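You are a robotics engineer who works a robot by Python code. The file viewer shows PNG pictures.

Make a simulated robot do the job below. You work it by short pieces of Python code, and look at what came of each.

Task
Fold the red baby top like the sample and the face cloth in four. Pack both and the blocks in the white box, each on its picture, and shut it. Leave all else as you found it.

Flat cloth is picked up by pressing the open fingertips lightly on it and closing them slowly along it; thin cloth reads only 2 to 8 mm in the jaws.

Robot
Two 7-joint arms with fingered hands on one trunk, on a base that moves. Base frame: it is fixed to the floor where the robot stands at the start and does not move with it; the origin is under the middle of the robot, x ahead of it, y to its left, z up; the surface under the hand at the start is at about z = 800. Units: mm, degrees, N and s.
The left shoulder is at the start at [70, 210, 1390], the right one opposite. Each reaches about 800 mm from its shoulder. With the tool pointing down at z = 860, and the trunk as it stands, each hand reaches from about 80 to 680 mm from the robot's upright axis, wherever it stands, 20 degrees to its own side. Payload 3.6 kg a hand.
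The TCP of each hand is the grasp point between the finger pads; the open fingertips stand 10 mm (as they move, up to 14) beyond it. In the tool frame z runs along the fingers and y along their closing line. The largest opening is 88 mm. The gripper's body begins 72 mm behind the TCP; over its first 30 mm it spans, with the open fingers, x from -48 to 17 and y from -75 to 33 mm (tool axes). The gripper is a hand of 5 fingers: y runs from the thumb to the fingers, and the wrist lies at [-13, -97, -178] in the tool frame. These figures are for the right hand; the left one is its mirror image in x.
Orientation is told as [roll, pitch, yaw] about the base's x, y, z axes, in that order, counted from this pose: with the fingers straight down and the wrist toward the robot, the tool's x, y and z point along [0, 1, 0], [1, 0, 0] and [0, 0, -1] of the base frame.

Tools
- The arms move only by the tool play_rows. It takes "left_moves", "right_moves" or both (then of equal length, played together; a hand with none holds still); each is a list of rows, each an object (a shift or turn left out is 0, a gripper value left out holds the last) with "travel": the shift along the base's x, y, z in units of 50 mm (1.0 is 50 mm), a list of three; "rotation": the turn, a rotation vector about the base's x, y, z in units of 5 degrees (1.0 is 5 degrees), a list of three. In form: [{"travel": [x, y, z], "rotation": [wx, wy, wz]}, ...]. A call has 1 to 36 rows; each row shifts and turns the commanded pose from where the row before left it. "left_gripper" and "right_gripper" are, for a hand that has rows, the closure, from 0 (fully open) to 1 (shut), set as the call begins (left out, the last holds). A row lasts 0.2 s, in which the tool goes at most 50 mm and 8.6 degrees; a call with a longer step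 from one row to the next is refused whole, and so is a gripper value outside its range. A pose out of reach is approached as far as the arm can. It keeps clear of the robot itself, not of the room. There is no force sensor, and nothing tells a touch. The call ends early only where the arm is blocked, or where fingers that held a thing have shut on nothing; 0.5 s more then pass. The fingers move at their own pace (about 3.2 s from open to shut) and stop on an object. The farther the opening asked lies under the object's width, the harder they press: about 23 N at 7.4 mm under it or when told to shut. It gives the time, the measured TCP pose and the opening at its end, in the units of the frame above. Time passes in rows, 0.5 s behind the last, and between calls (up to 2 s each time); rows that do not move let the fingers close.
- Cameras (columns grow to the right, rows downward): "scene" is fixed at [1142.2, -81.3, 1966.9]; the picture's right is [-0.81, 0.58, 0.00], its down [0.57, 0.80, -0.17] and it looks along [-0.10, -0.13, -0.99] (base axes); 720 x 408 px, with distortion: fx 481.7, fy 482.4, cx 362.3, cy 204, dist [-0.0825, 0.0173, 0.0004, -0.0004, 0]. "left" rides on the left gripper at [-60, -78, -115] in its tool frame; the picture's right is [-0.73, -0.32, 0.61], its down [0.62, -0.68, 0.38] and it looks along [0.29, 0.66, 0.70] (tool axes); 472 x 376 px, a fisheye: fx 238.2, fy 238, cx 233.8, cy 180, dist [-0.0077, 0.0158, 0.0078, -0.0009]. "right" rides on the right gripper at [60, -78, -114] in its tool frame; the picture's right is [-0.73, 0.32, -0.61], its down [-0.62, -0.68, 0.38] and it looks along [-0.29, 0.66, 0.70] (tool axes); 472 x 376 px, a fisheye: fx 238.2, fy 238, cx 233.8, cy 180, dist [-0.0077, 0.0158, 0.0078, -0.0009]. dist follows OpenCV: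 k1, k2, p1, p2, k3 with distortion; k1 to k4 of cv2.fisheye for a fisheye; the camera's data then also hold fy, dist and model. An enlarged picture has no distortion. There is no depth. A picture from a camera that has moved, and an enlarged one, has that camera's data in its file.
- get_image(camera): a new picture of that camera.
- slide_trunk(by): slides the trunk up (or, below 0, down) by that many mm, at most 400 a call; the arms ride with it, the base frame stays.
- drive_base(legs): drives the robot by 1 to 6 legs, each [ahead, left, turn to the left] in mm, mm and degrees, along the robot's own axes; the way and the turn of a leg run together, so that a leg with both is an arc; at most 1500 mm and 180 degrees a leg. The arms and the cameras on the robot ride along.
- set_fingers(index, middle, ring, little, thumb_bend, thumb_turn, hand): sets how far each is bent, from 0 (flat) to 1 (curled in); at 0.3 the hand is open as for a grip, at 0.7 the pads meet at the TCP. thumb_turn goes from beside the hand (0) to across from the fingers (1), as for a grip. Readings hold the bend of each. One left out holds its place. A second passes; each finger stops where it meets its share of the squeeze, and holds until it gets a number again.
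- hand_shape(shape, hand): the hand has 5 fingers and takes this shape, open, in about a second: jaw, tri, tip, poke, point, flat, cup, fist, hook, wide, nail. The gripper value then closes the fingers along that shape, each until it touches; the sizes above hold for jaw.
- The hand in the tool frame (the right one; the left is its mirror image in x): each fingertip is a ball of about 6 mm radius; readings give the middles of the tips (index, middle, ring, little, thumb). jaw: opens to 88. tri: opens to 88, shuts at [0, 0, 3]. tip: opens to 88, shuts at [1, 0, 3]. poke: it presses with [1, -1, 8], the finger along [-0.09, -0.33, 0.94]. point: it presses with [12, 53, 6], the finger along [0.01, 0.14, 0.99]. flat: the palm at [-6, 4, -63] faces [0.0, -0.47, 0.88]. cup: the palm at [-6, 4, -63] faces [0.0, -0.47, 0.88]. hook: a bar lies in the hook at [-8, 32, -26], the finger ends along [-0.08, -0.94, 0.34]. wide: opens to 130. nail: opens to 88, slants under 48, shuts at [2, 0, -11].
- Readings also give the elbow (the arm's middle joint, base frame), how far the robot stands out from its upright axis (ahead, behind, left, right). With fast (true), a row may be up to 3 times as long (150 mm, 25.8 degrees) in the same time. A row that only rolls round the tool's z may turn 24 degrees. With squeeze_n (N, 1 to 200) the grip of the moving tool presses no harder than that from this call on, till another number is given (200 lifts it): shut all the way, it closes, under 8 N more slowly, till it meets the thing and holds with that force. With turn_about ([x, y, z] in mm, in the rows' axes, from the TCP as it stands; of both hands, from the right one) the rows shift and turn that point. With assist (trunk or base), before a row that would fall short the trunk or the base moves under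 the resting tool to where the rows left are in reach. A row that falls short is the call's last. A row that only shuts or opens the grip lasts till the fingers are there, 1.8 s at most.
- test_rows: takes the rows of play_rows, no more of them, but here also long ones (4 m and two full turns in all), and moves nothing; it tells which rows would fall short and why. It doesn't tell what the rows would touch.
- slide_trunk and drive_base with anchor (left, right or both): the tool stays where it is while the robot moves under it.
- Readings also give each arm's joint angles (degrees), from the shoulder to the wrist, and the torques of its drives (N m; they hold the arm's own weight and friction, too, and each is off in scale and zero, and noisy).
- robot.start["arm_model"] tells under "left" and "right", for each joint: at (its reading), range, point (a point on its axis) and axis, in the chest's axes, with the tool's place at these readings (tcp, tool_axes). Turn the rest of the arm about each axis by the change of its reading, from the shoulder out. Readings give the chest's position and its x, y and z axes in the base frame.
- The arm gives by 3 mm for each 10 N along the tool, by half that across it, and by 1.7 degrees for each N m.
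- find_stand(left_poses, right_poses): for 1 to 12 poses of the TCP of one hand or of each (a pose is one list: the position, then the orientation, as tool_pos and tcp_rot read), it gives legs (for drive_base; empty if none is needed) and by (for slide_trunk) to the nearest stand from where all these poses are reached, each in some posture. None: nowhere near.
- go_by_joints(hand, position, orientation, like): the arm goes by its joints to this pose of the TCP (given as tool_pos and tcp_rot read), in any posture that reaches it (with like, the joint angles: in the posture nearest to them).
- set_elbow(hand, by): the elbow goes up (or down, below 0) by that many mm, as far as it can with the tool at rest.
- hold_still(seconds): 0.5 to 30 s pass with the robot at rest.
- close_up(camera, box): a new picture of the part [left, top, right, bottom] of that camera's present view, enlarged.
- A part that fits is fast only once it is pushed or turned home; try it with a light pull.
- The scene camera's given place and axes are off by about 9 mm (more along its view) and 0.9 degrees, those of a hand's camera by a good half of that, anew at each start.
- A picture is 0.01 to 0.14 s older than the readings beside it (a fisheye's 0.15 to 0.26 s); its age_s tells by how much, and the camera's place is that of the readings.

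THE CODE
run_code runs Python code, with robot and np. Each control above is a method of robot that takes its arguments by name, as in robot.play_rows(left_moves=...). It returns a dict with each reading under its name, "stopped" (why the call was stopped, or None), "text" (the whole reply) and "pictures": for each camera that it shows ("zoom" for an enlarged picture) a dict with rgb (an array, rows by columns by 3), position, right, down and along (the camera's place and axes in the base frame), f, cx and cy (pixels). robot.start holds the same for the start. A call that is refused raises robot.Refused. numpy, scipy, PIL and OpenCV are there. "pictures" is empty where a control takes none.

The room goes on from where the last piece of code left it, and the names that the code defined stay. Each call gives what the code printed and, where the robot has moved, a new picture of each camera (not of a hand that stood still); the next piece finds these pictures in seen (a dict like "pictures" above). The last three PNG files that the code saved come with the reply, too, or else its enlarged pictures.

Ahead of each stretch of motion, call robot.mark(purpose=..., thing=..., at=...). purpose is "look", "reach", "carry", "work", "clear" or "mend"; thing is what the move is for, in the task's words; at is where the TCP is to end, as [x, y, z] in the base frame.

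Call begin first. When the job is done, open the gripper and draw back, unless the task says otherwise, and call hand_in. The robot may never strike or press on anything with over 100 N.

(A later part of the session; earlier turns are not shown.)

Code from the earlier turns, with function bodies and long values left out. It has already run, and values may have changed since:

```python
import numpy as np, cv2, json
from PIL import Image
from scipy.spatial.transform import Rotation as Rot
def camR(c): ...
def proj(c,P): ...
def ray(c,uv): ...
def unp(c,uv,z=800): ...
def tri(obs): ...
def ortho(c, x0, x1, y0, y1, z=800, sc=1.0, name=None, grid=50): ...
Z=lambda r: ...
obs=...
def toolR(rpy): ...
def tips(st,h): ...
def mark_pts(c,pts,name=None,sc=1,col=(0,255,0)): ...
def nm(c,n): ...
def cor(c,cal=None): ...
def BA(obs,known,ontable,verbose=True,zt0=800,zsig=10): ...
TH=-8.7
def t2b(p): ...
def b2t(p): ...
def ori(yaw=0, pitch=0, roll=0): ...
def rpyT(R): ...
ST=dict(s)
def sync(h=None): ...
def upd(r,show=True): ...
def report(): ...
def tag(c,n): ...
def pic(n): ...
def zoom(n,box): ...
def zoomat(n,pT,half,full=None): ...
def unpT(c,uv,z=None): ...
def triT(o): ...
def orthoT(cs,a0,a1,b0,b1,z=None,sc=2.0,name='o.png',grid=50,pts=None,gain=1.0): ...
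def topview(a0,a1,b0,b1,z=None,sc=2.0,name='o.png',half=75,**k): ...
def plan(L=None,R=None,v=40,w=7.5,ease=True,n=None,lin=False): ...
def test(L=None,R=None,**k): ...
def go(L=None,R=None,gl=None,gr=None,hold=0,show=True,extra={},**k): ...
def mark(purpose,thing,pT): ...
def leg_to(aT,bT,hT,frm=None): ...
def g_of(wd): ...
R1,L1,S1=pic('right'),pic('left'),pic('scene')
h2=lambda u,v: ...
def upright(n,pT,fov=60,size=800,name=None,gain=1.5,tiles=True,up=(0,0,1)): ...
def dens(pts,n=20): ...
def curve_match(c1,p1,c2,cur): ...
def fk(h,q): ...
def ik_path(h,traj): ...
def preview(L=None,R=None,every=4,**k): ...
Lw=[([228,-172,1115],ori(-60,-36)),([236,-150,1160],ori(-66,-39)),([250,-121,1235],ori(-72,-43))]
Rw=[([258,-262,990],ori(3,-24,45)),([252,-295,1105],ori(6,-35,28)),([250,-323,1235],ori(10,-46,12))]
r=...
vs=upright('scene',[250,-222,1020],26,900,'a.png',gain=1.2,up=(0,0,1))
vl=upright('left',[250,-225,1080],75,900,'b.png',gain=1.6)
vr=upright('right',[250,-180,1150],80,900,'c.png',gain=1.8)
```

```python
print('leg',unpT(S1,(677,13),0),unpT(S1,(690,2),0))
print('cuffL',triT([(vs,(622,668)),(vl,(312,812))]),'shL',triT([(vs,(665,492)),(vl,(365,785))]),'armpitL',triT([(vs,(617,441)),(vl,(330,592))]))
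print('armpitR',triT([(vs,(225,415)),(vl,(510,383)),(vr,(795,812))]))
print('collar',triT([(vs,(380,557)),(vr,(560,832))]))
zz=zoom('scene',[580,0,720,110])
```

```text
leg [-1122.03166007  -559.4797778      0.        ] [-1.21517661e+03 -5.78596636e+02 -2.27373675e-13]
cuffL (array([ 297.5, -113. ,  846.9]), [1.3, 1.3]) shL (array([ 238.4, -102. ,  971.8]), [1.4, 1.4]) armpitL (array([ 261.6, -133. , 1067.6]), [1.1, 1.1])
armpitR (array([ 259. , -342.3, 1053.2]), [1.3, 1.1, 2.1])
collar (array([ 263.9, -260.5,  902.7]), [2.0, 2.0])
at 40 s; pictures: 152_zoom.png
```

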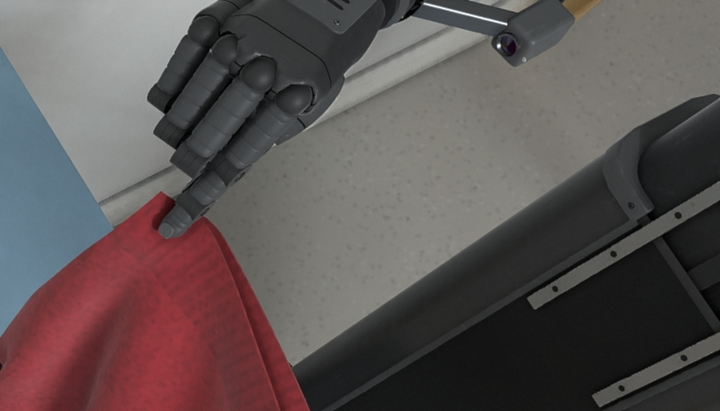

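```python
def drive(legs,**k):
    r=robot.drive_base(legs=legs,**k);upd(r,False);sync();report();return r
def trunk(by,**k):
    r=robot.slide_trunk(by=by,**k);upd(r,False);sync();report();return r
mark('work','red baby top',[-70,-220,960])
lg,_=leg_to(-553,-181,0);r=drive([lg])
r=trunk(-280)
```

```text
left T [ -72.  -120.2 1236.5] rpy [  0.2 -43.  -72.4] err [0. 0. 0.] w 0.0 elb [-341.  234. 1210.] q [32, 45, -32, 114, 104, -43, -44]
right T [ -74.5 -322.7 1236.6] rpy [ 12.  -46.1   9.5] err [0. 0. 0.] w 0.0 elb [-465. -468. 1092.] q [-2, 14, -4, 141, 20, -53, 9]
t 42.2 base T [-554. -180.] -0.4 chest z 1390.0
left T [ -70.4 -120.4  956.4] rpy [  0.1 -42.9 -72.4] err [0. 0. 0.] w 0.0 elb [-341.  233.  931.] q [32, 45, -32, 113, 104, -43, -44]
right T [ -73.5 -322.6  956.8] rpy [ 12.1 -46.1   9.5] err [0. 0. 0.] w 0.0 elb [-465. -468.  812.] q [-2, 14, -4, 142, 20, -53, 9]
t 46.6 base T [-554. -180.] -0.4 chest z 1110.2
at 47 s; pictures: scene, right, left
```

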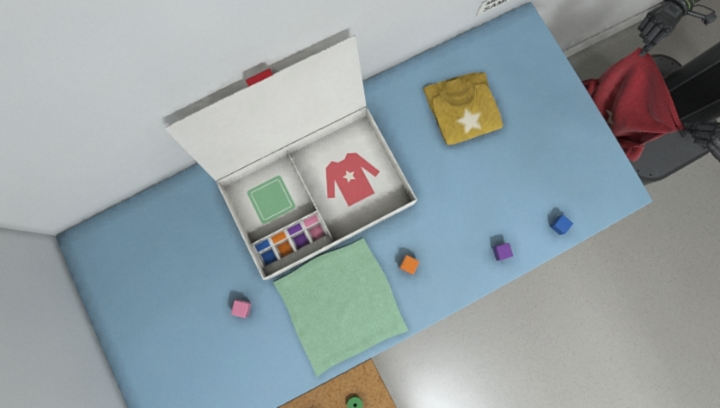

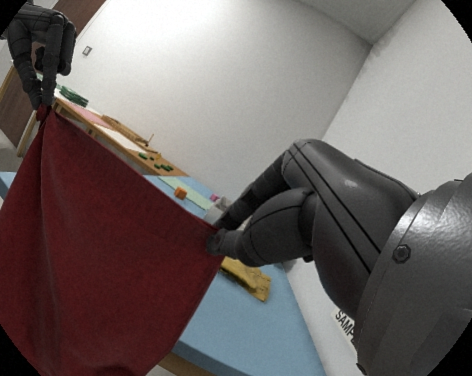

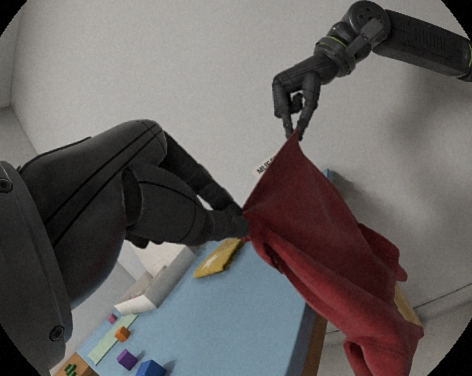

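```python
Lw=[([10,-118,925],ori(-72,-32)),([115,-117,868],ori(-70,-12))]
Rw=[([10,-321,925],ori(12,-35,10)),([115,-320,868],ori(15,-18,10))]
r=preview(Lw,Rw,v=22)
if 'every row' in r['text']:
    mark('work','red baby top',[115,-218,868])
    r=go(Lw,Rw,v=22)
```

```text
left 4 q [ 43.  36. -35.  95.  98. -55. -45.] elb [-291.  193.  937.] wr [ -48.   57. 1025.] 0.0
left 8 q [ 55.  24. -39.  70.  89. -65. -49.] elb [-235.  135.  964.] wr [  31.   32. 1027.] 0.0
left 11 q [ 65.  14. -42.  46.  83. -69. -57.] elb [-202.   81. 1000.] wr [  82.   11. 1022.] 0.0
right 4 q [ 13.  13.  -6. 125.  23. -60.   7.] elb [-391. -462.  825.] wr [-174. -401. 1011.] 0.0
right 8 q [ 28.  11.  -9. 102.  27. -64.   2.] elb [-321. -450.  856.] wr [ -77. -400. 1010.] 0.0
right 11 q [ 37.   9. -10.  84.  29. -65.  -3.] elb [-280. -439.  886.] wr [ -14. -399. 1002.] 0.0
11 rows: every row is in reach
left fingertips at the last pose, as now bent (base frame): [[525.0, 69.0, 865.0], [530.0, 89.0, 915.0], [543.0, 95.0, 921.0], [552.0, 98.0, 924.0], [524.0, 80.0, 864.0]]
right fingertips at the last pose, as now bent (base frame): [[497.0, -123.0, 865.0], [480.0, -142.0, 911.0], [479.0, -158.0, 914.0], [478.0, -168.0, 916.0], [489.0, -126.0, 861.0]]
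left T [ 115.6 -117.5  867.2] rpy [  0.1 -11.9 -70.1] err [ 0.6 -0.5 -0.8] w 0.0 elb [-201.   94. 1007.] q [66, 17, -50, 48, 90, -66, -56]
right T [ 114.8 -320.3  867.3] rpy [ 10.1 -17.9  15.1] err [-0.2 -0.3 -0.7] w 0.0 elb [-281. -457.  889.] q [37, 13, -14, 85, 32, -63, 2]
t 50.4 base T [-554. -180.] -0.4 chest z 1110.1
at 51 s; pictures: scene, right, left
```

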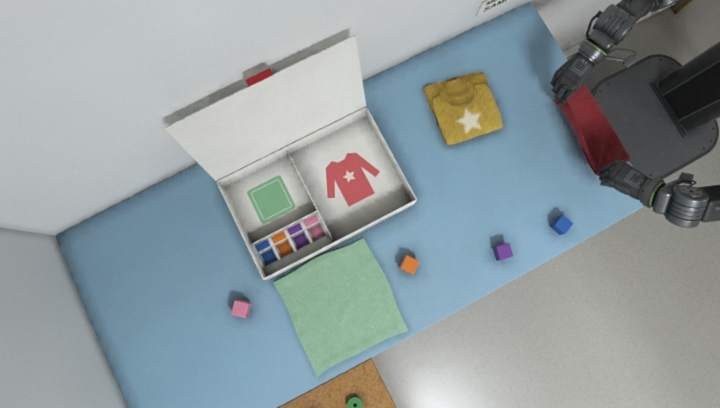

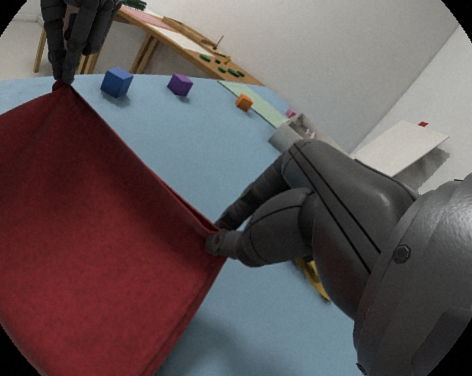

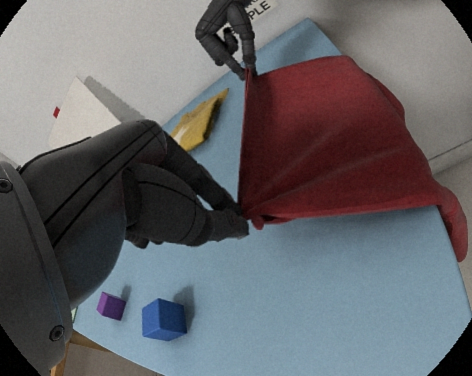

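```python
mark('work','red baby top',[428,-218,868])
lg,_=leg_to(-241,-180,0);r=drive([lg])
cs=topview(-50,500,-450,20,sc=1.8,gain=1.2)
```

```text
left T [ 428.5 -111.9  866.1] rpy [ -0.  -11.9 -69.7] err [0. 0. 0.] w 0.0 elb [ 108.  100. 1006.] q [66, 17, -50, 49, 90, -66, -55]
right T [ 428.6 -315.1  866.1] rpy [ 10.1 -17.8  15.5] err [0. 0. 0.] w 0.0 elb [  32. -454.  888.] q [37, 13, -14, 86, 32, -64, 2]
t 53.5 base T [-243. -180.] 0.0 chest z 1110.1
at 54 s; pictures: scene, right, left, o.png
```

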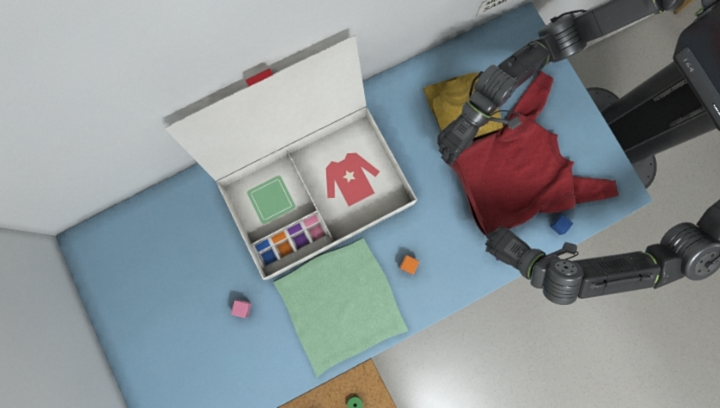

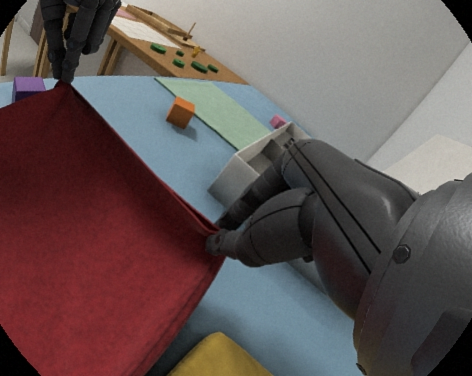

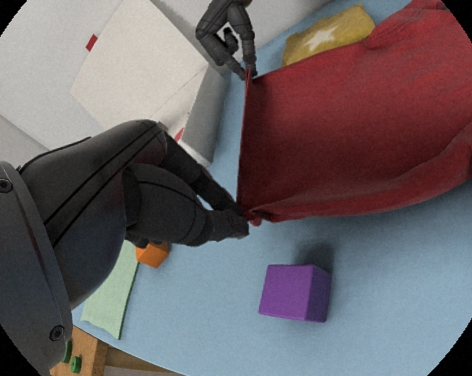

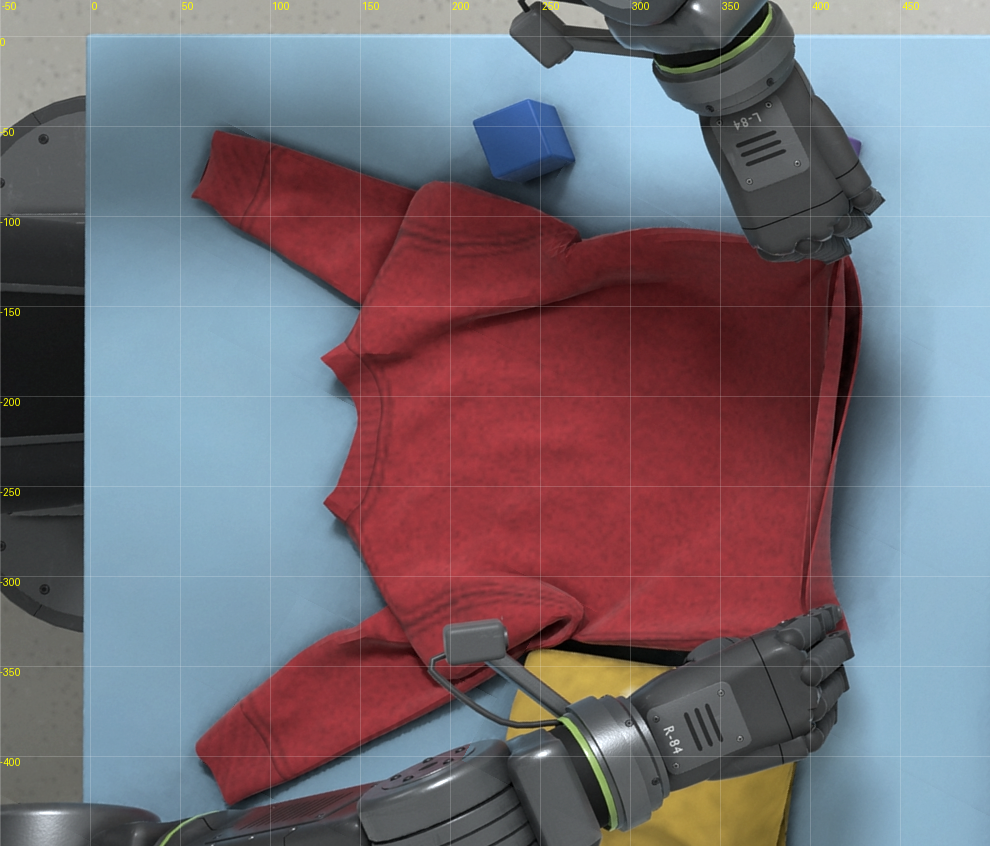

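```python
Lw=[([440,-112,835],ori(-66,-10)),([444,-112,814],ori(-64,-8))]
Rw=[([440,-315,835],ori(16,-20,10)),([444,-315,814],ori(16,-22,10))]
r=preview(Lw,Rw,v=12)
if 'every row' in r['text']:
    mark('work','red baby top',[444,-213,814])
    r=go(Lw,Rw,v=12)
    mark('clear','red baby top',[450,-213,880])
    r=go([(None,None)],[(None,None)],gl=g_of(24),gr=g_of(24),n=1,show=False)
    r=go([([452,-104,826],None),([445,-85,900],ori(-55,-12))],[([452,-324,826],None),([445,-345,900],ori(16,-22,10))],v=16)
```

```text
left 4 q [ 66.  13. -51.  39.  87. -62. -57.] elb [ 116.   75. 1004.] wr [401.   7. 989.] 0.0
left 6 q [ 66.  11. -51.  35.  86. -60. -58.] elb [ 118.   65. 1003.] wr [402.   2. 977.] 0.0
right 4 q [ 36.  13. -15.  79.  33. -54.  -4.] elb [  30. -451.  881.] wr [ 308. -398.  958.] 0.0
right 6 q [ 35.  12. -15.  77.  35. -49.  -6.] elb [  26. -450.  877.] wr [ 307. -399.  938.] 0.0
6 rows: every row is in reach
left fingertips at the last pose, as now bent (base frame): [[850.0, 25.0, 813.0], [853.0, 42.0, 864.0], [865.0, 49.0, 870.0], [874.0, 53.0, 874.0], [848.0, 36.0, 812.0]]
right fingertips at the last pose, as now bent (base frame): [[822.0, -166.0, 814.0], [802.0, -187.0, 858.0], [800.0, -202.0, 861.0], [800.0, -213.0, 862.0], [813.0, -170.0, 808.0]]
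left T [ 441.8 -112.2  815.6] rpy [  0.   -8.  -64.1] err [-2.2 -0.2  1.6] w 0.0 elb [ 112.   66. 1004.] q [66, 11, -51, 36, 86, -60, -57]
right T [ 442.  -315.2  816. ] rpy [ 10.  -22.2  16. ] err [-2.  -0.2  2. ] w 0.0 elb [  20. -449.  878.] q [34, 12, -15, 77, 34, -50, -6]
t 56.1 base T [-241. -183.] 0.2 chest z 1110.2
left T [442.4 -85.4 902. ] rpy [  0.1 -12.2 -55. ] err [-2.6 -0.4  2. ] w 27.6 elb [ 101.  129. 1014.] q [67, 23, -51, 59, 82, -60, -35]
right T [ 443.8 -345.   901.3] rpy [ 10.  -22.1  16. ] err [-1.2 -0.   1.3] w 26.4 elb [  41. -472.  904.] q [41, 17, -13, 84, 37, -61, -2]
t 60.7 base T [-241. -183.] 0.2 chest z 1109.9
at 61 s; pictures: scene, right, left
```

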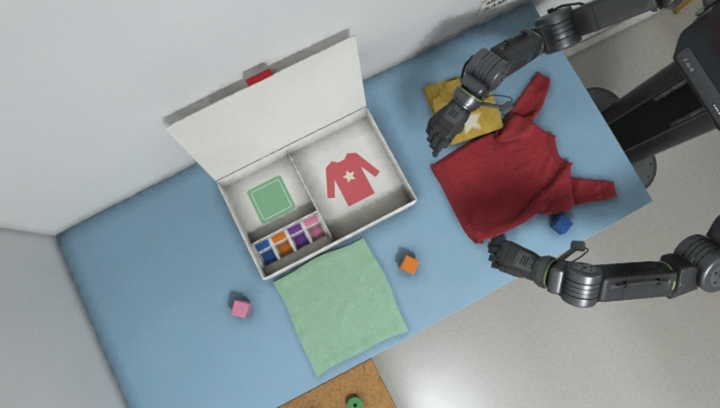

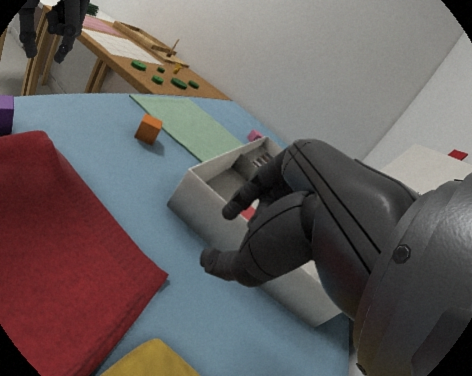

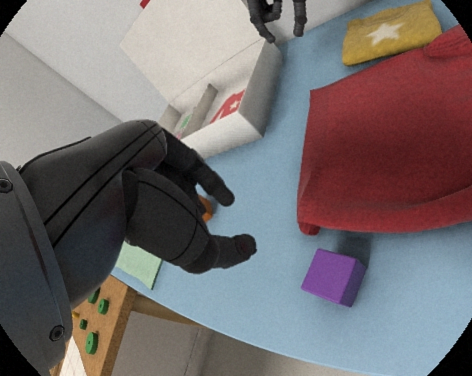

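```python
cs=topview(30,500,-450,-20,sc=2.2,gain=1.25,z=805)
vl=upright('left',[400,-140,805],60,900,'b.png',gain=1.6)
vr=upright('right',[400,-220,805],75,900,'c.png',gain=1.6)
orthoT(cs,30,500,-450,-20,sc=2.2,gain=1.25,z=805,name='o.png');
```

```text
at 61 s; pictures: b.png, c.png, o.png
```

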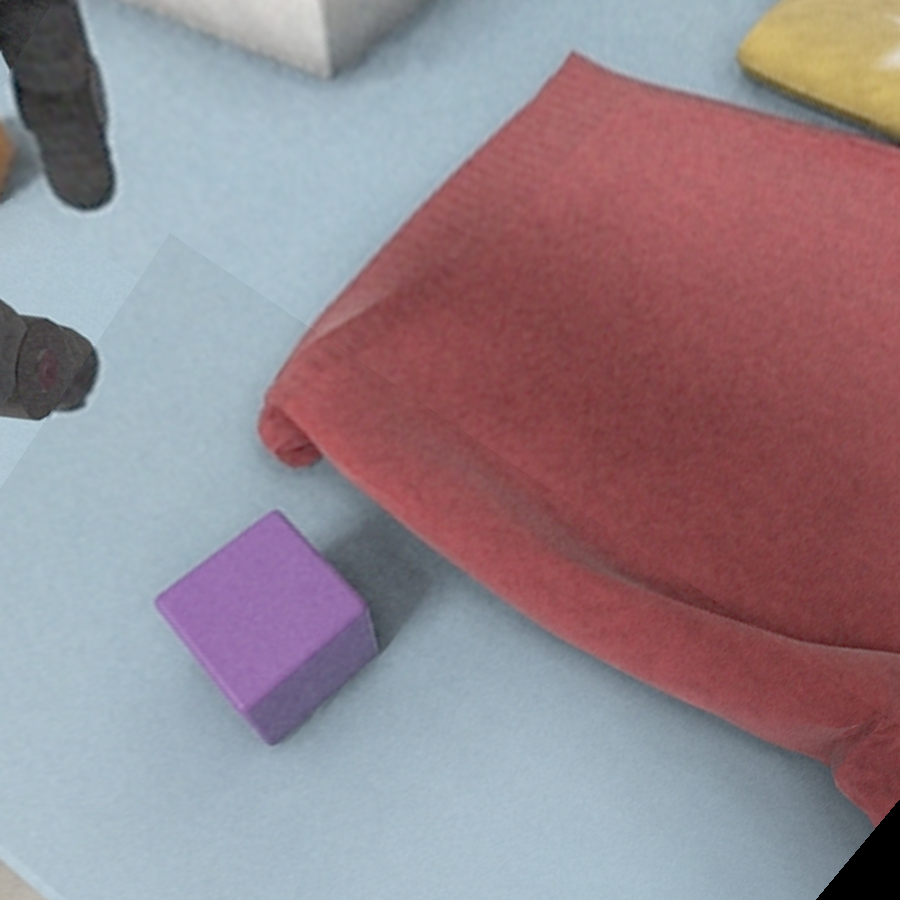

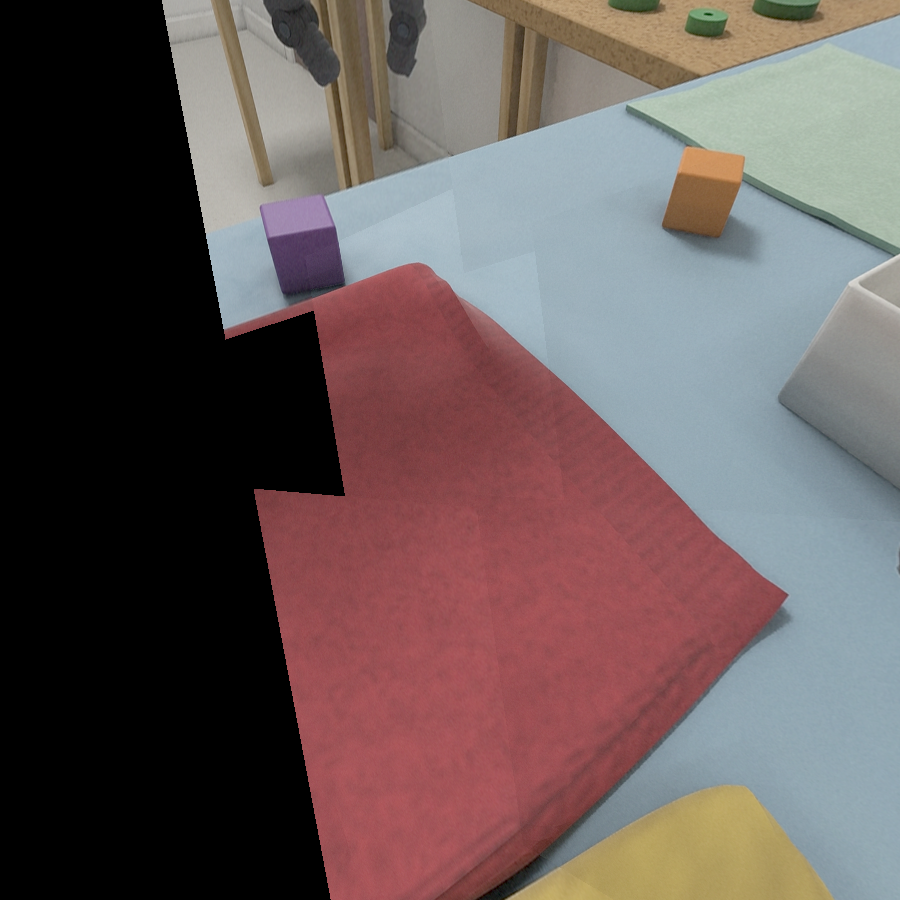

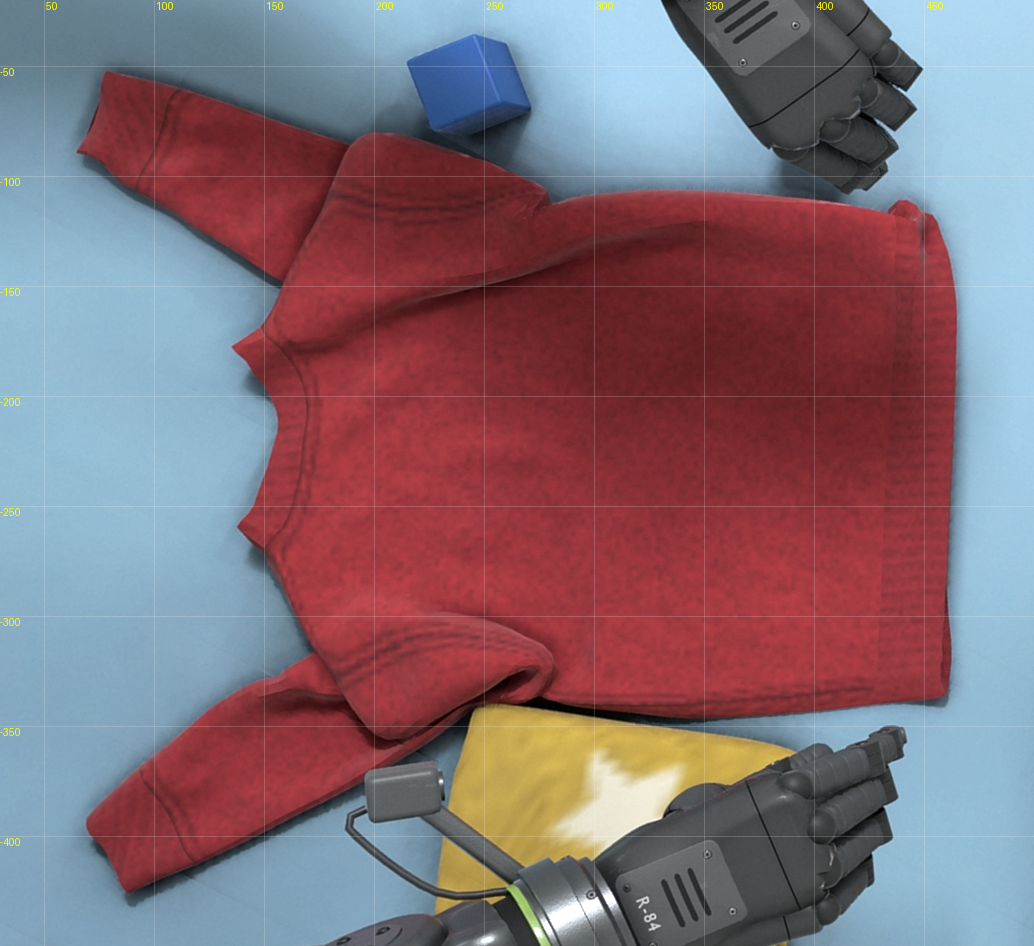

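```python
def sim_legs(legs,frm=None):
    x,y,hd=frm or ST['robot x, y, heading'];out=[]
    for a,l,t in legs:
        for i in range(40):
            d=Rot.from_euler('z',hd+t/80,degrees=True).apply([a/40,l/40,0]);x+=d[0];y+=d[1];hd+=t/40;out.append((*b2t([x,y,0])[:2],hd-TH))
    return np.array(out)
foot=dens([(203,228),(203,-228),(-272,-228),(-272,228),(203,228)],20)
def clear(path):
    res=[]
    for a,b,h in path:
        c,s_=np.cos(np.radians(h)),np.sin(np.radians(h));P=foot@np.array([[c,s_],[-s_,c]])+[a,b]
        d1=np.where((P[:,0]>0)&(P[:,1]<0),-np.minimum(P[:,0],-P[:,1]),np.hypot(np.minimum(P[:,0],0),np.maximum(P[:,1],0))).min()
        res.append((d1,(801-P[:,0]).min(),(P[:,1]+610).min()))
    return np.array(res)
l1_,f1=leg_to(-190,270,-48);l2_,f2=leg_to(270,246,-90,f1)
p=sim_legs([l1_,l2_]);print(l1_,l2_);print(np.c_[p,clear(p)][::5].round())
l1_,f1=leg_to(-250,200,-25);l2_,f2=leg_to(270,246,-90,f1)
p=sim_legs([l1_,l2_]);print(l1_,l2_);print(np.c_[p,clear(p)][::5].round())
```

```text
[-140.89017360087922, 448.06897681884385, -48.2] [191.51436601190187, 430.41844573056653, -42.0]
[[-245. -172.   -1.   39.  839.  207.]
 [-258. -115.   -7.   40.  830.  244.]
 [-266.  -57.  -13.   43.  818.  285.]
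 [-267.    2.  -19.   51.  802.  330.]
 [-263.   61.  -25.   61.  783.  378.]
 [-252.  118.  -31.   74.  761.  428.]
 [-235.  174.  -37.   90.  736.  480.]
 [-212.  229.  -43.  108.  709.  533.]
 [-179.  274.  -49.  121.  675.  581.]
 [-122.  288.  -54.  102.  619.  600.]
 [ -64.  297.  -60.   86.  565.  617.]
 [  -5.  301.  -65.   72.  513.  631.]
 [  54.  300.  -70.   61.  463.  641.]
 [ 112.  293.  -75.   52.  416.  649.]
 [ 170.  281.  -81.   47.  373.  653.]
 [ 226.  264.  -86.   44.  332.  654.]]
[-91.61236659215893, 375.27503782934383, -25.200000000000003] [254.00335218209904, 489.08814037318706, -65.0]
[[-243. -174.   -0.   39.  840.  207.]
 [-253. -126.   -4.   42.  837.  243.]
 [-260.  -79.   -7.   47.  833.  281.]
 [-265.  -31.  -10.   53.  827.  320.]
 [-267.   18.  -13.   61.  819.  360.]
 [-266.   66.  -16.   72.  809.  400.]
 [-263.  114.  -19.   83.  797.  442.]
 [-257.  162.  -22.   96.  783.  484.]
 [-239.  208.  -27.  104.  756.  523.]
 [-181.  245.  -35.   85.  685.  552.]
 [-117.  272.  -43.   69.  615.  577.]
 [ -51.  291.  -51.   56.  547.  600.]
 [  17.  300.  -59.   46.  484.  619.]
 [  86.  299.  -67.   41.  426.  634.]
 [ 154.  289.  -75.   38.  375.  645.]
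 [ 220.  269.  -83.   41.  332.  651.]]
at 61 s; pictures: none, as the robot has not moved
```

```python
mark('reach','red baby top',[368,-435,1050])
r=robot.slide_trunk(by=150);upd(r,False);sync()
l1_,f1=leg_to(-190,275,-48);l2_,f2=leg_to(270,250,-90,f1)
r=drive([l1_,l2_])
```

```text
left T [ 376.8 -433.1 1052.2] rpy [ 1.000e-01 -1.220e+01 -1.448e+02] err [0. 0. 0.] w 27.6 elb [ 591.  -91. 1164.] q [67, 23, -51, 59, 82, -60, -35]
right T [ 117.1 -435.7 1051.2] rpy [ 10.  -22.2 -73.8] err [0. 0. 0.] w 26.4 elb [ -10.  -33. 1054.] q [40, 16, -12, 84, 37, -62, -3]
t 69.2 base T [276. 252.] -89.7 chest z 1260.0
at 69 s; pictures: scene, right, left
```

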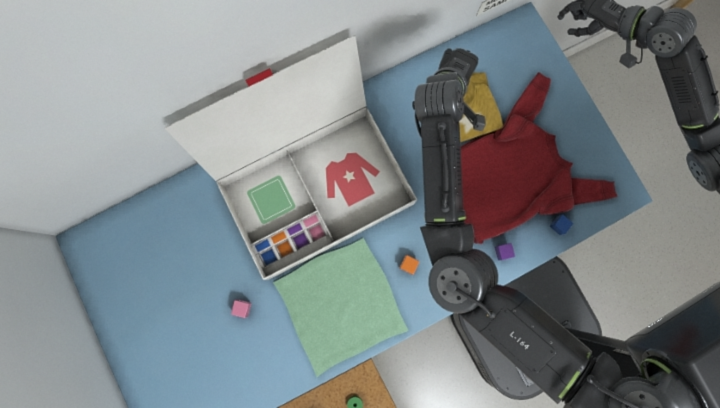

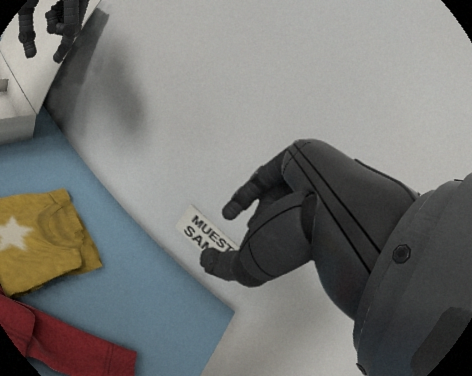

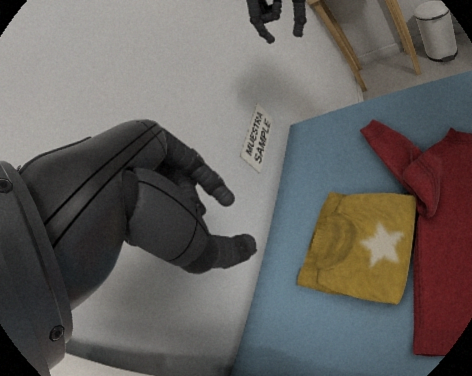

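```python
vl=upright('left',[220,-330,810],50,900,'b.png',gain=1.5)
vr=upright('right',[190,-350,810],60,900,'c.png',gain=1.5)
for n,uv in (('samp1',None),('samp2',None)): print(n,triT(obs[n])[0])
P=t2b([triT(obs['samp1'])[0],triT(obs['samp2'])[0],[460,-337,806],[137,-260,806],[68,-393,803],[88,-425,803]])
mark_pts(vl,P,'b.png');mark_pts(vr,P,'c.png')
vs=upright('scene',[200,-350,810],12,900,'a.png',gain=1.3,up=(0,1,0));mark_pts(vs,P,'a.png');
```

```text
samp1 [ 376.5 -523.4  803. ]
samp2 [ 213.9 -484.9  808.6]
at 69 s; pictures: b.png, c.png, a.png
```

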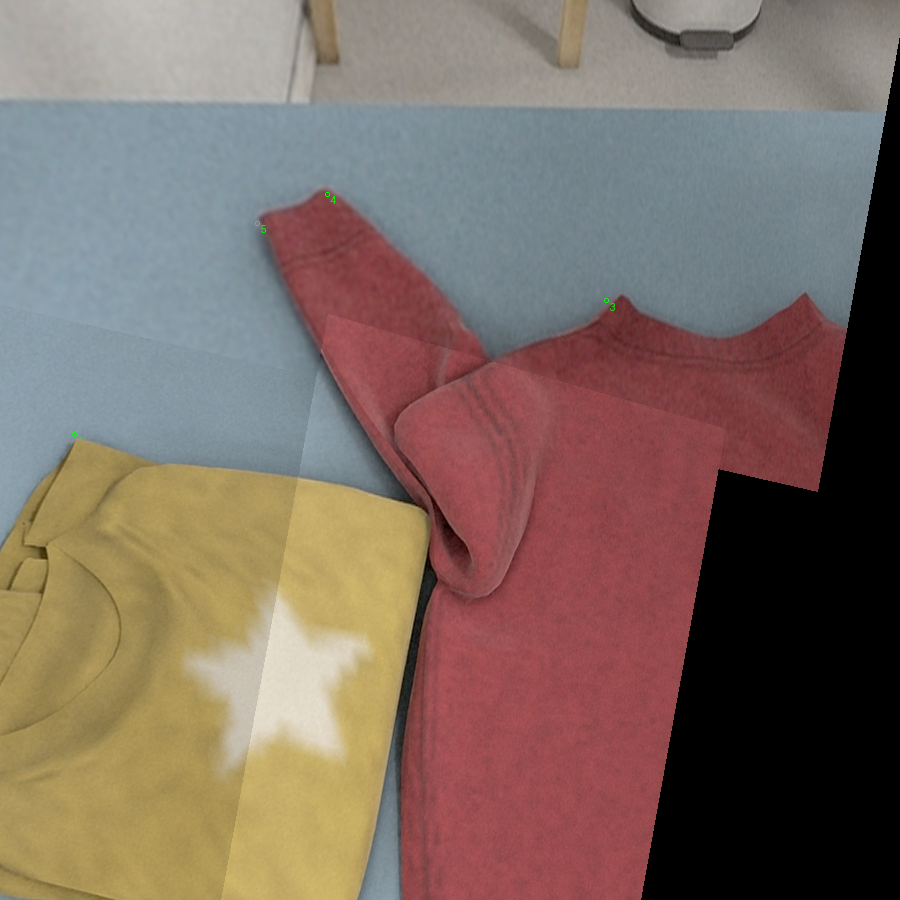

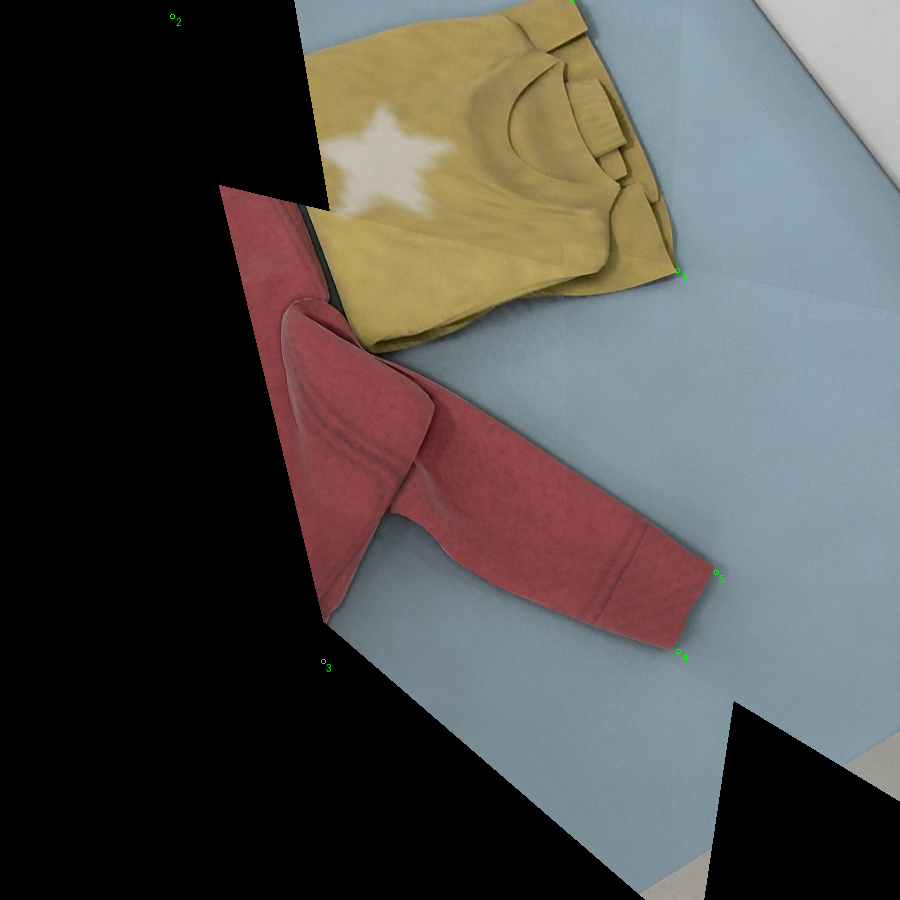

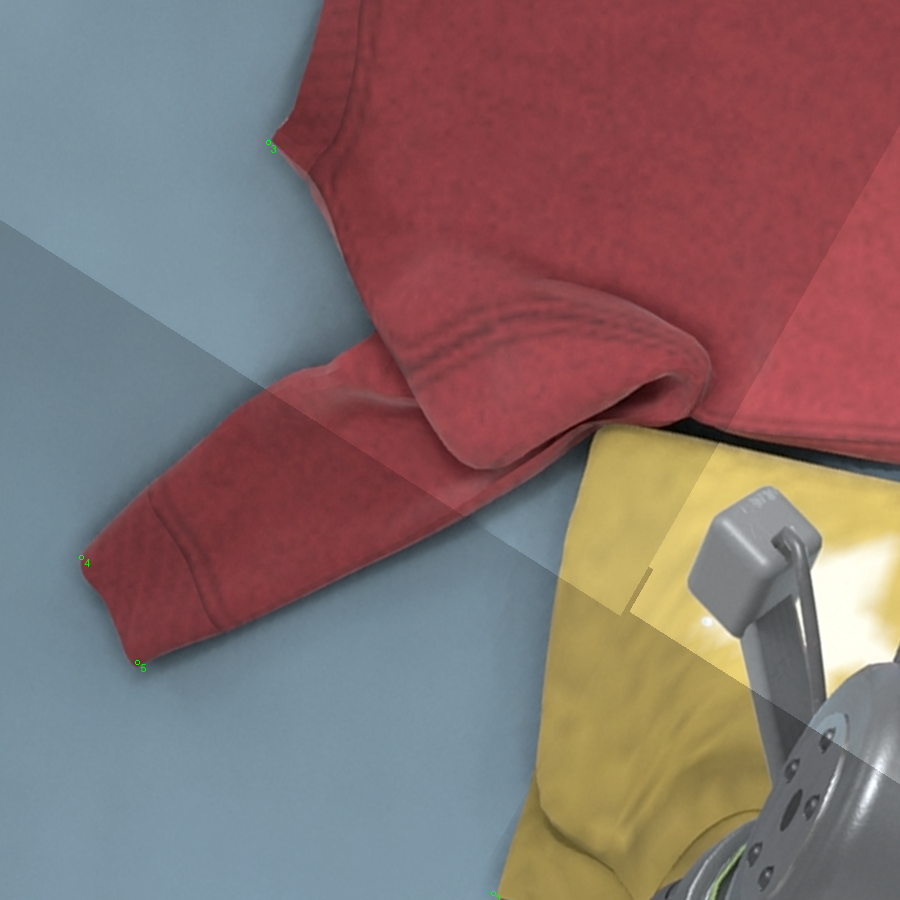

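```python
Lw=[([420,-360,900],ori(-108,-3)),([445,-336,832],ori(-90))]
Rw=[([92,-410,900],ori(-132,-5,18)),([86,-405,832],ori(-152,0,22))]
r=preview(Lw,Rw,v=35,w=8)
if 'every row' in r['text']:
    mark('reach','red baby top',[86,-405,832])
    r=go(Lw,Rw,v=35,w=8,gl=g_of(30),gr=g_of(36),hold=1)
    def tipview(h,name,zt=806,fov=40,size=700,gain=1.5):
        tp=tips(ST,h)[[0,4]];p=b2t(ST[h+'_tool_pos']);v=upright(h,[p[0],p[1],zt],fov,size,None,gain=gain)
        mark_pts(v,np.r_[tp*[1,1,0]+[0,0,zt]],name);print(h,'tips T',b2t(tp).round(1).tolist());return v
    vl=tipview('left','a.png');vr=tipview('right','b.png')
```

```text
left 4 q [ 57.  30. -55.  76.  61. -53.  -3.] elb [ 624.  -58. 1124.] wr [ 478. -311. 1149.] 0.0
left 8 q [ 47.  33. -59.  84.  37. -54.  29.] elb [ 636.  -25. 1086.] wr [ 464. -262. 1070.] 0.0
left 11 q [ 41.  32. -61.  81.  22. -57.  51.] elb [ 629.   -8. 1062.] wr [ 458. -239. 1010.] 0.0
right 4 q [ 33.  12. -14.  87.   9. -62.  30.] elb [  13.   -7. 1021.] wr [  73. -275. 1123.] 0.0
right 8 q [ 31.   4. -15.  75. -15. -67.  64.] elb [ 5.300e+01 -1.000e+00  1.011e+03] wr [ 117. -283. 1054.] 0.0
right 11 q [ 32.   0. -15.  61. -26. -65.  90.] elb [  74.   -5. 1013.] wr [ 135. -290.  992.] 0.0
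11 rows: every row is in reach
left fingertips at the last pose, as now bent (base frame): [[815.0, -209.0, 829.0], [826.0, -188.0, 872.0], [840.0, -187.0, 878.0], [850.0, -188.0, 884.0], [821.0, -171.0, 830.0]]
right fingertips at the last pose, as now bent (base frame): [[436.0, -211.0, 829.0], [449.0, -182.0, 867.0], [447.0, -167.0, 867.0], [444.0, -157.0, 869.0], [471.0, -198.0, 830.0]]
left T [ 445.8 -335.3  831.6] rpy [  0.   -0.1 -90.2] err [ 0.8  0.7 -0.4] w 31.2 elb [6.260e+02 1.000e+00 1.053e+03] q [38, 31, -56, 82, 21, -58, 48]
right T [  87.  -404.7  831.8] rpy [  21.9   -0.3 -151.9] err [ 1.   0.3 -0.2] w 36.0 elb [  63.   -4. 1014.] q [32, 3, -19, 62, -23, -66, 92]
t 72.0 base T [277. 252.] -89.7 chest z 1259.5
left tips T [[446.0, -356.0, 828.4], [445.0, -312.7, 829.3]]
right tips T [[66.8, -417.0, 828.4], [108.2, -393.7, 829.3]]
at 72 s; pictures: scene, right, left, a.png, b.png
```

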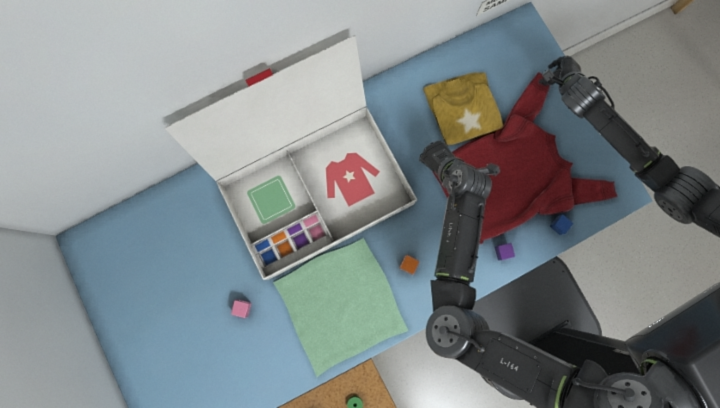

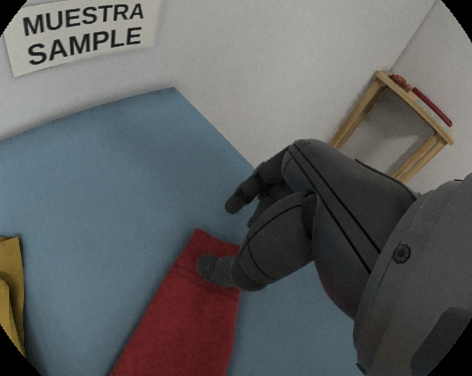

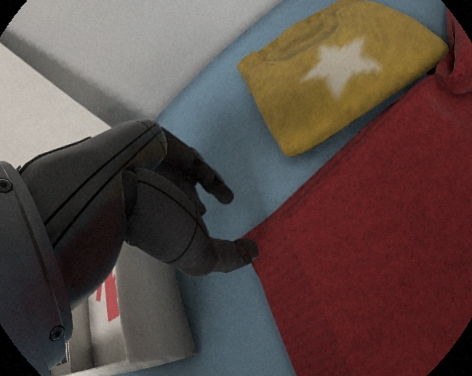

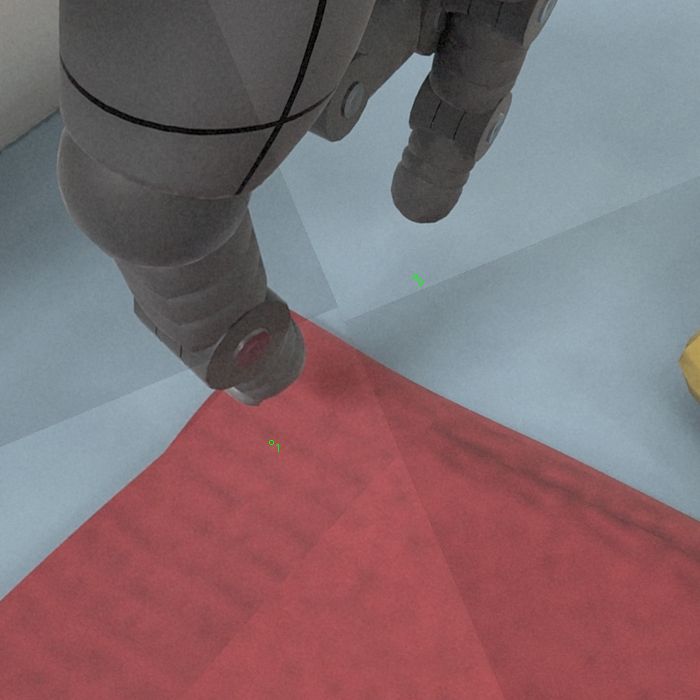

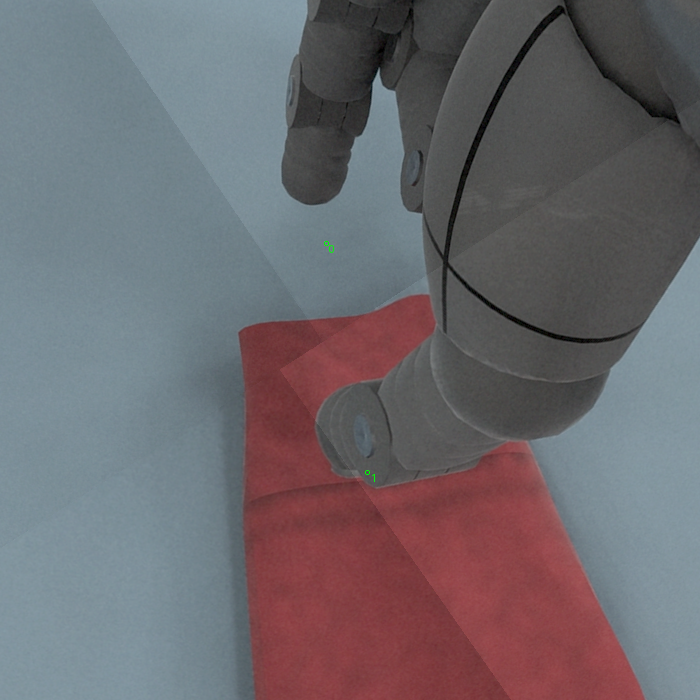

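```python
r=go([([444,-333,808],None)],[([86,-405,807.5],None)],v=9,hold=1)
r=go([(None,None)],[(None,None)],gl=1,gr=1,n=1,hold=3)
def pinchview(h,name,fov=36,size=600,gain=1.6,dz=0):
    p=b2t(ST[h+'_tool_pos']);return upright(h,p+[0,0,dz],fov,size,name,gain=gain)
def both(fov=36,name='a.png',**k):
    a=pinchview('left',None,fov,**k);b=pinchview('right',None,fov,**k);Image.fromarray(np.hstack([a['rgb'],b['rgb']])).save(name);return a,b
both();
```

```text
left T [ 443.9 -332.3  811.2] rpy [  0.    0.  -90.3] err [-0.1  0.7  3.2] w 30.6 elb [ 619.    4. 1046.] q [37, 29, -57, 79, 19, -55, 48]
right T [  86.3 -404.4  810.8] rpy [ 2.230e+01  1.000e-01 -1.518e+02] err [0.3 0.6 3.3] w 35.6 elb [  66.   -7. 1016.] q [32, 2, -19, 56, -24, -62, 94]
t 73.6 base T [277. 252.] -89.7 chest z 1259.7
left T [ 443.9 -332.2  811.6] rpy [ -0.1  -0.1 -90.3] err [-0.1  0.8  3.6] w 0.0 elb [ 619.    4. 1046.] q [37, 29, -57, 79, 19, -55, 48]
right T [  87.1 -405.   810.9] rpy [ 2.240e+01 -1.000e-01 -1.518e+02] err [1.1 0.  3.4] w 0.0 elb [  67.   -7. 1016.] q [33, 2, -19, 56, -24, -62, 95]
t 76.7 base T [277. 252.] -89.7 chest z 1259.6
at 77 s; pictures: scene, right, left, a.png
```

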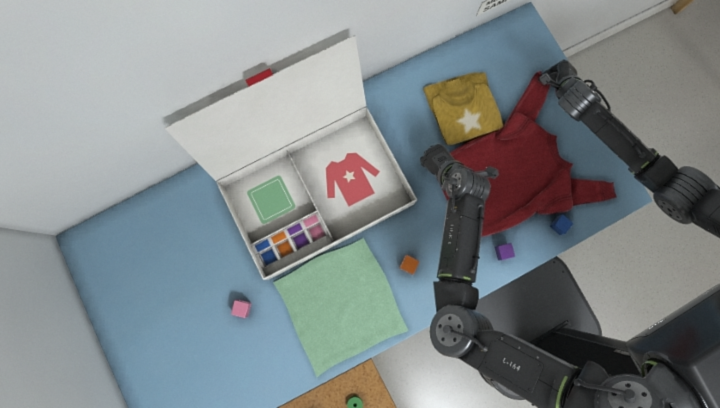

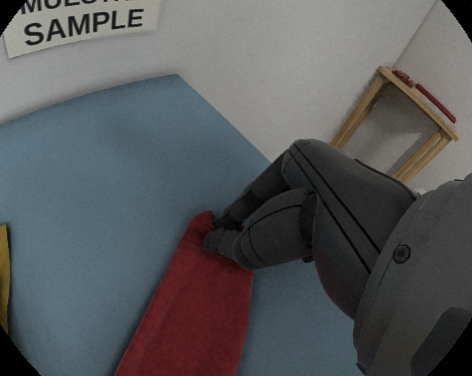

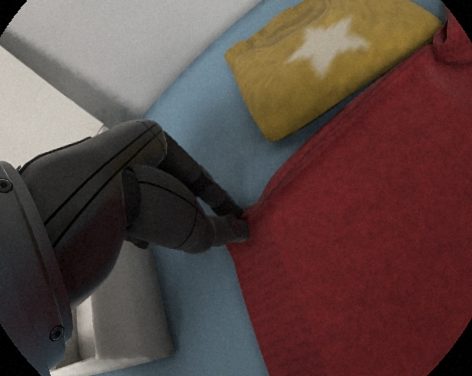

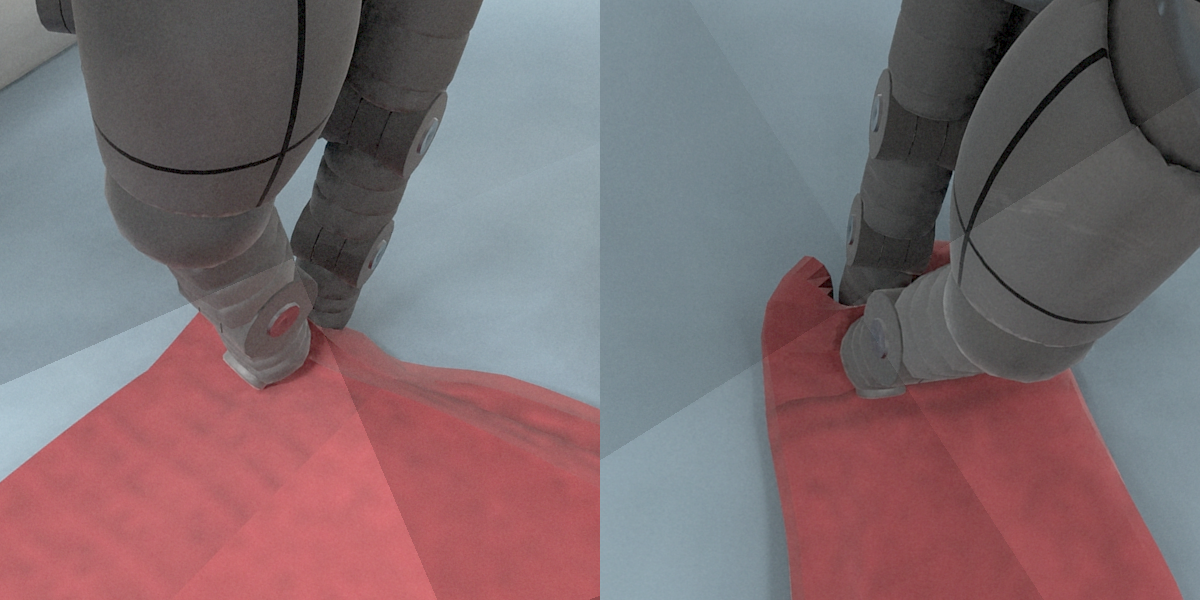

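```python
Rw=[([100,-418,858],ori(-146,-5,20)),([185,-458,935],ori(-118,-18,12)),([278,-445,978],ori(-92,-25,4)),([292,-360,1025],ori(-85,-28,0))]
Lw=[([444,-333,813],None),([444,-333,816],None),([444,-332,820],None),([444,-326,832],None)]
r=preview(Lw,Rw,v=24)
if 'every row' in r['text']:
    mark('work','red baby top',[292,-360,1025])
    r=go(Lw,Rw,v=24,hold=1)
    vl=upright('left',[300,-310,860],70,900,'b.png',gain=1.5)
    vs=upright('scene',[280,-270,860],20,900,'a.png',gain=1.3,up=(0,1,0))
```

```text
left 4 q [ 38.  29. -56.  78.  20. -55.  48.] elb [ 617.    2. 1047.] wr [ 457. -236.  992.] 0.0
left 8 q [ 38.  29. -56.  79.  20. -56.  48.] elb [ 618.    2. 1048.] wr [ 457. -236.  994.] 0.0
left 12 q [ 38.  29. -56.  79.  20. -56.  48.] elb [ 619.    3. 1049.] wr [ 457. -235.  997.] 0.0
left 16 q [ 37.  31. -56.  83.  20. -58.  49.] elb [ 625.    5. 1051.] wr [ 457. -230. 1008.] 0.0
left 17 q [ 37.  31. -56.  83.  20. -59.  49.] elb [ 627.    6. 1051.] wr [ 457. -229. 1010.] 0.0
right 4 q [ 36.   1. -21.  62. -25. -64.  81.] elb [  73.  -19. 1027.] wr [ 160. -298. 1028.] 0.0
right 8 q [ 41.  -3. -25.  61. -25. -58.  63.] elb [  97.  -38. 1047.] wr [ 210. -307. 1068.] 0.0
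right 12 q [ 41.  -6. -30.  67. -19. -53.  44.] elb [ 116.  -34. 1046.] wr [ 259. -284. 1094.] 0.0
right 16 q [ 31.  -3. -33.  92. -18. -64.  34.] elb [ 102.    4. 1012.] wr [ 265. -208. 1131.] 0.0
right 17 q [ 30.  -3. -34.  97. -19. -66.  33.] elb [ 100.   11. 1006.] wr [ 265. -193. 1136.] 0.0
17 rows: every row is in reach
left fingertips at the last pose, as now bent (base frame): [[816.0, -182.0, 828.0], [826.0, -179.0, 881.0], [840.0, -178.0, 886.0], [850.0, -180.0, 891.0], [820.0, -172.0, 829.0]]
right fingertips at the last pose, as now bent (base frame): [[665.0, -195.0, 1023.0], [658.0, -165.0, 1067.0], [645.0, -159.0, 1070.0], [635.0, -156.0, 1075.0], [666.0, -185.0, 1019.0]]
left T [ 444.6 -325.3  831.6] rpy [ -0.   -0.1 -90.3] err [ 0.6  0.7 -0.4] w 0.0 elb [ 632.    6. 1053.] q [38, 32, -57, 85, 20, -59, 50]
right T [ 292.6 -359.8 1024.9] rpy [  0.1 -27.9 -85.1] err [ 0.6  0.2 -0.1] w 0.0 elb [  57.  -17. 1024.] q [36, 6, -45, 98, -14, -70, 45]
t 81.3 base T [277. 252.] -89.7 chest z 1259.8
at 83 s; pictures: scene, right, left, b.png, a.png
```

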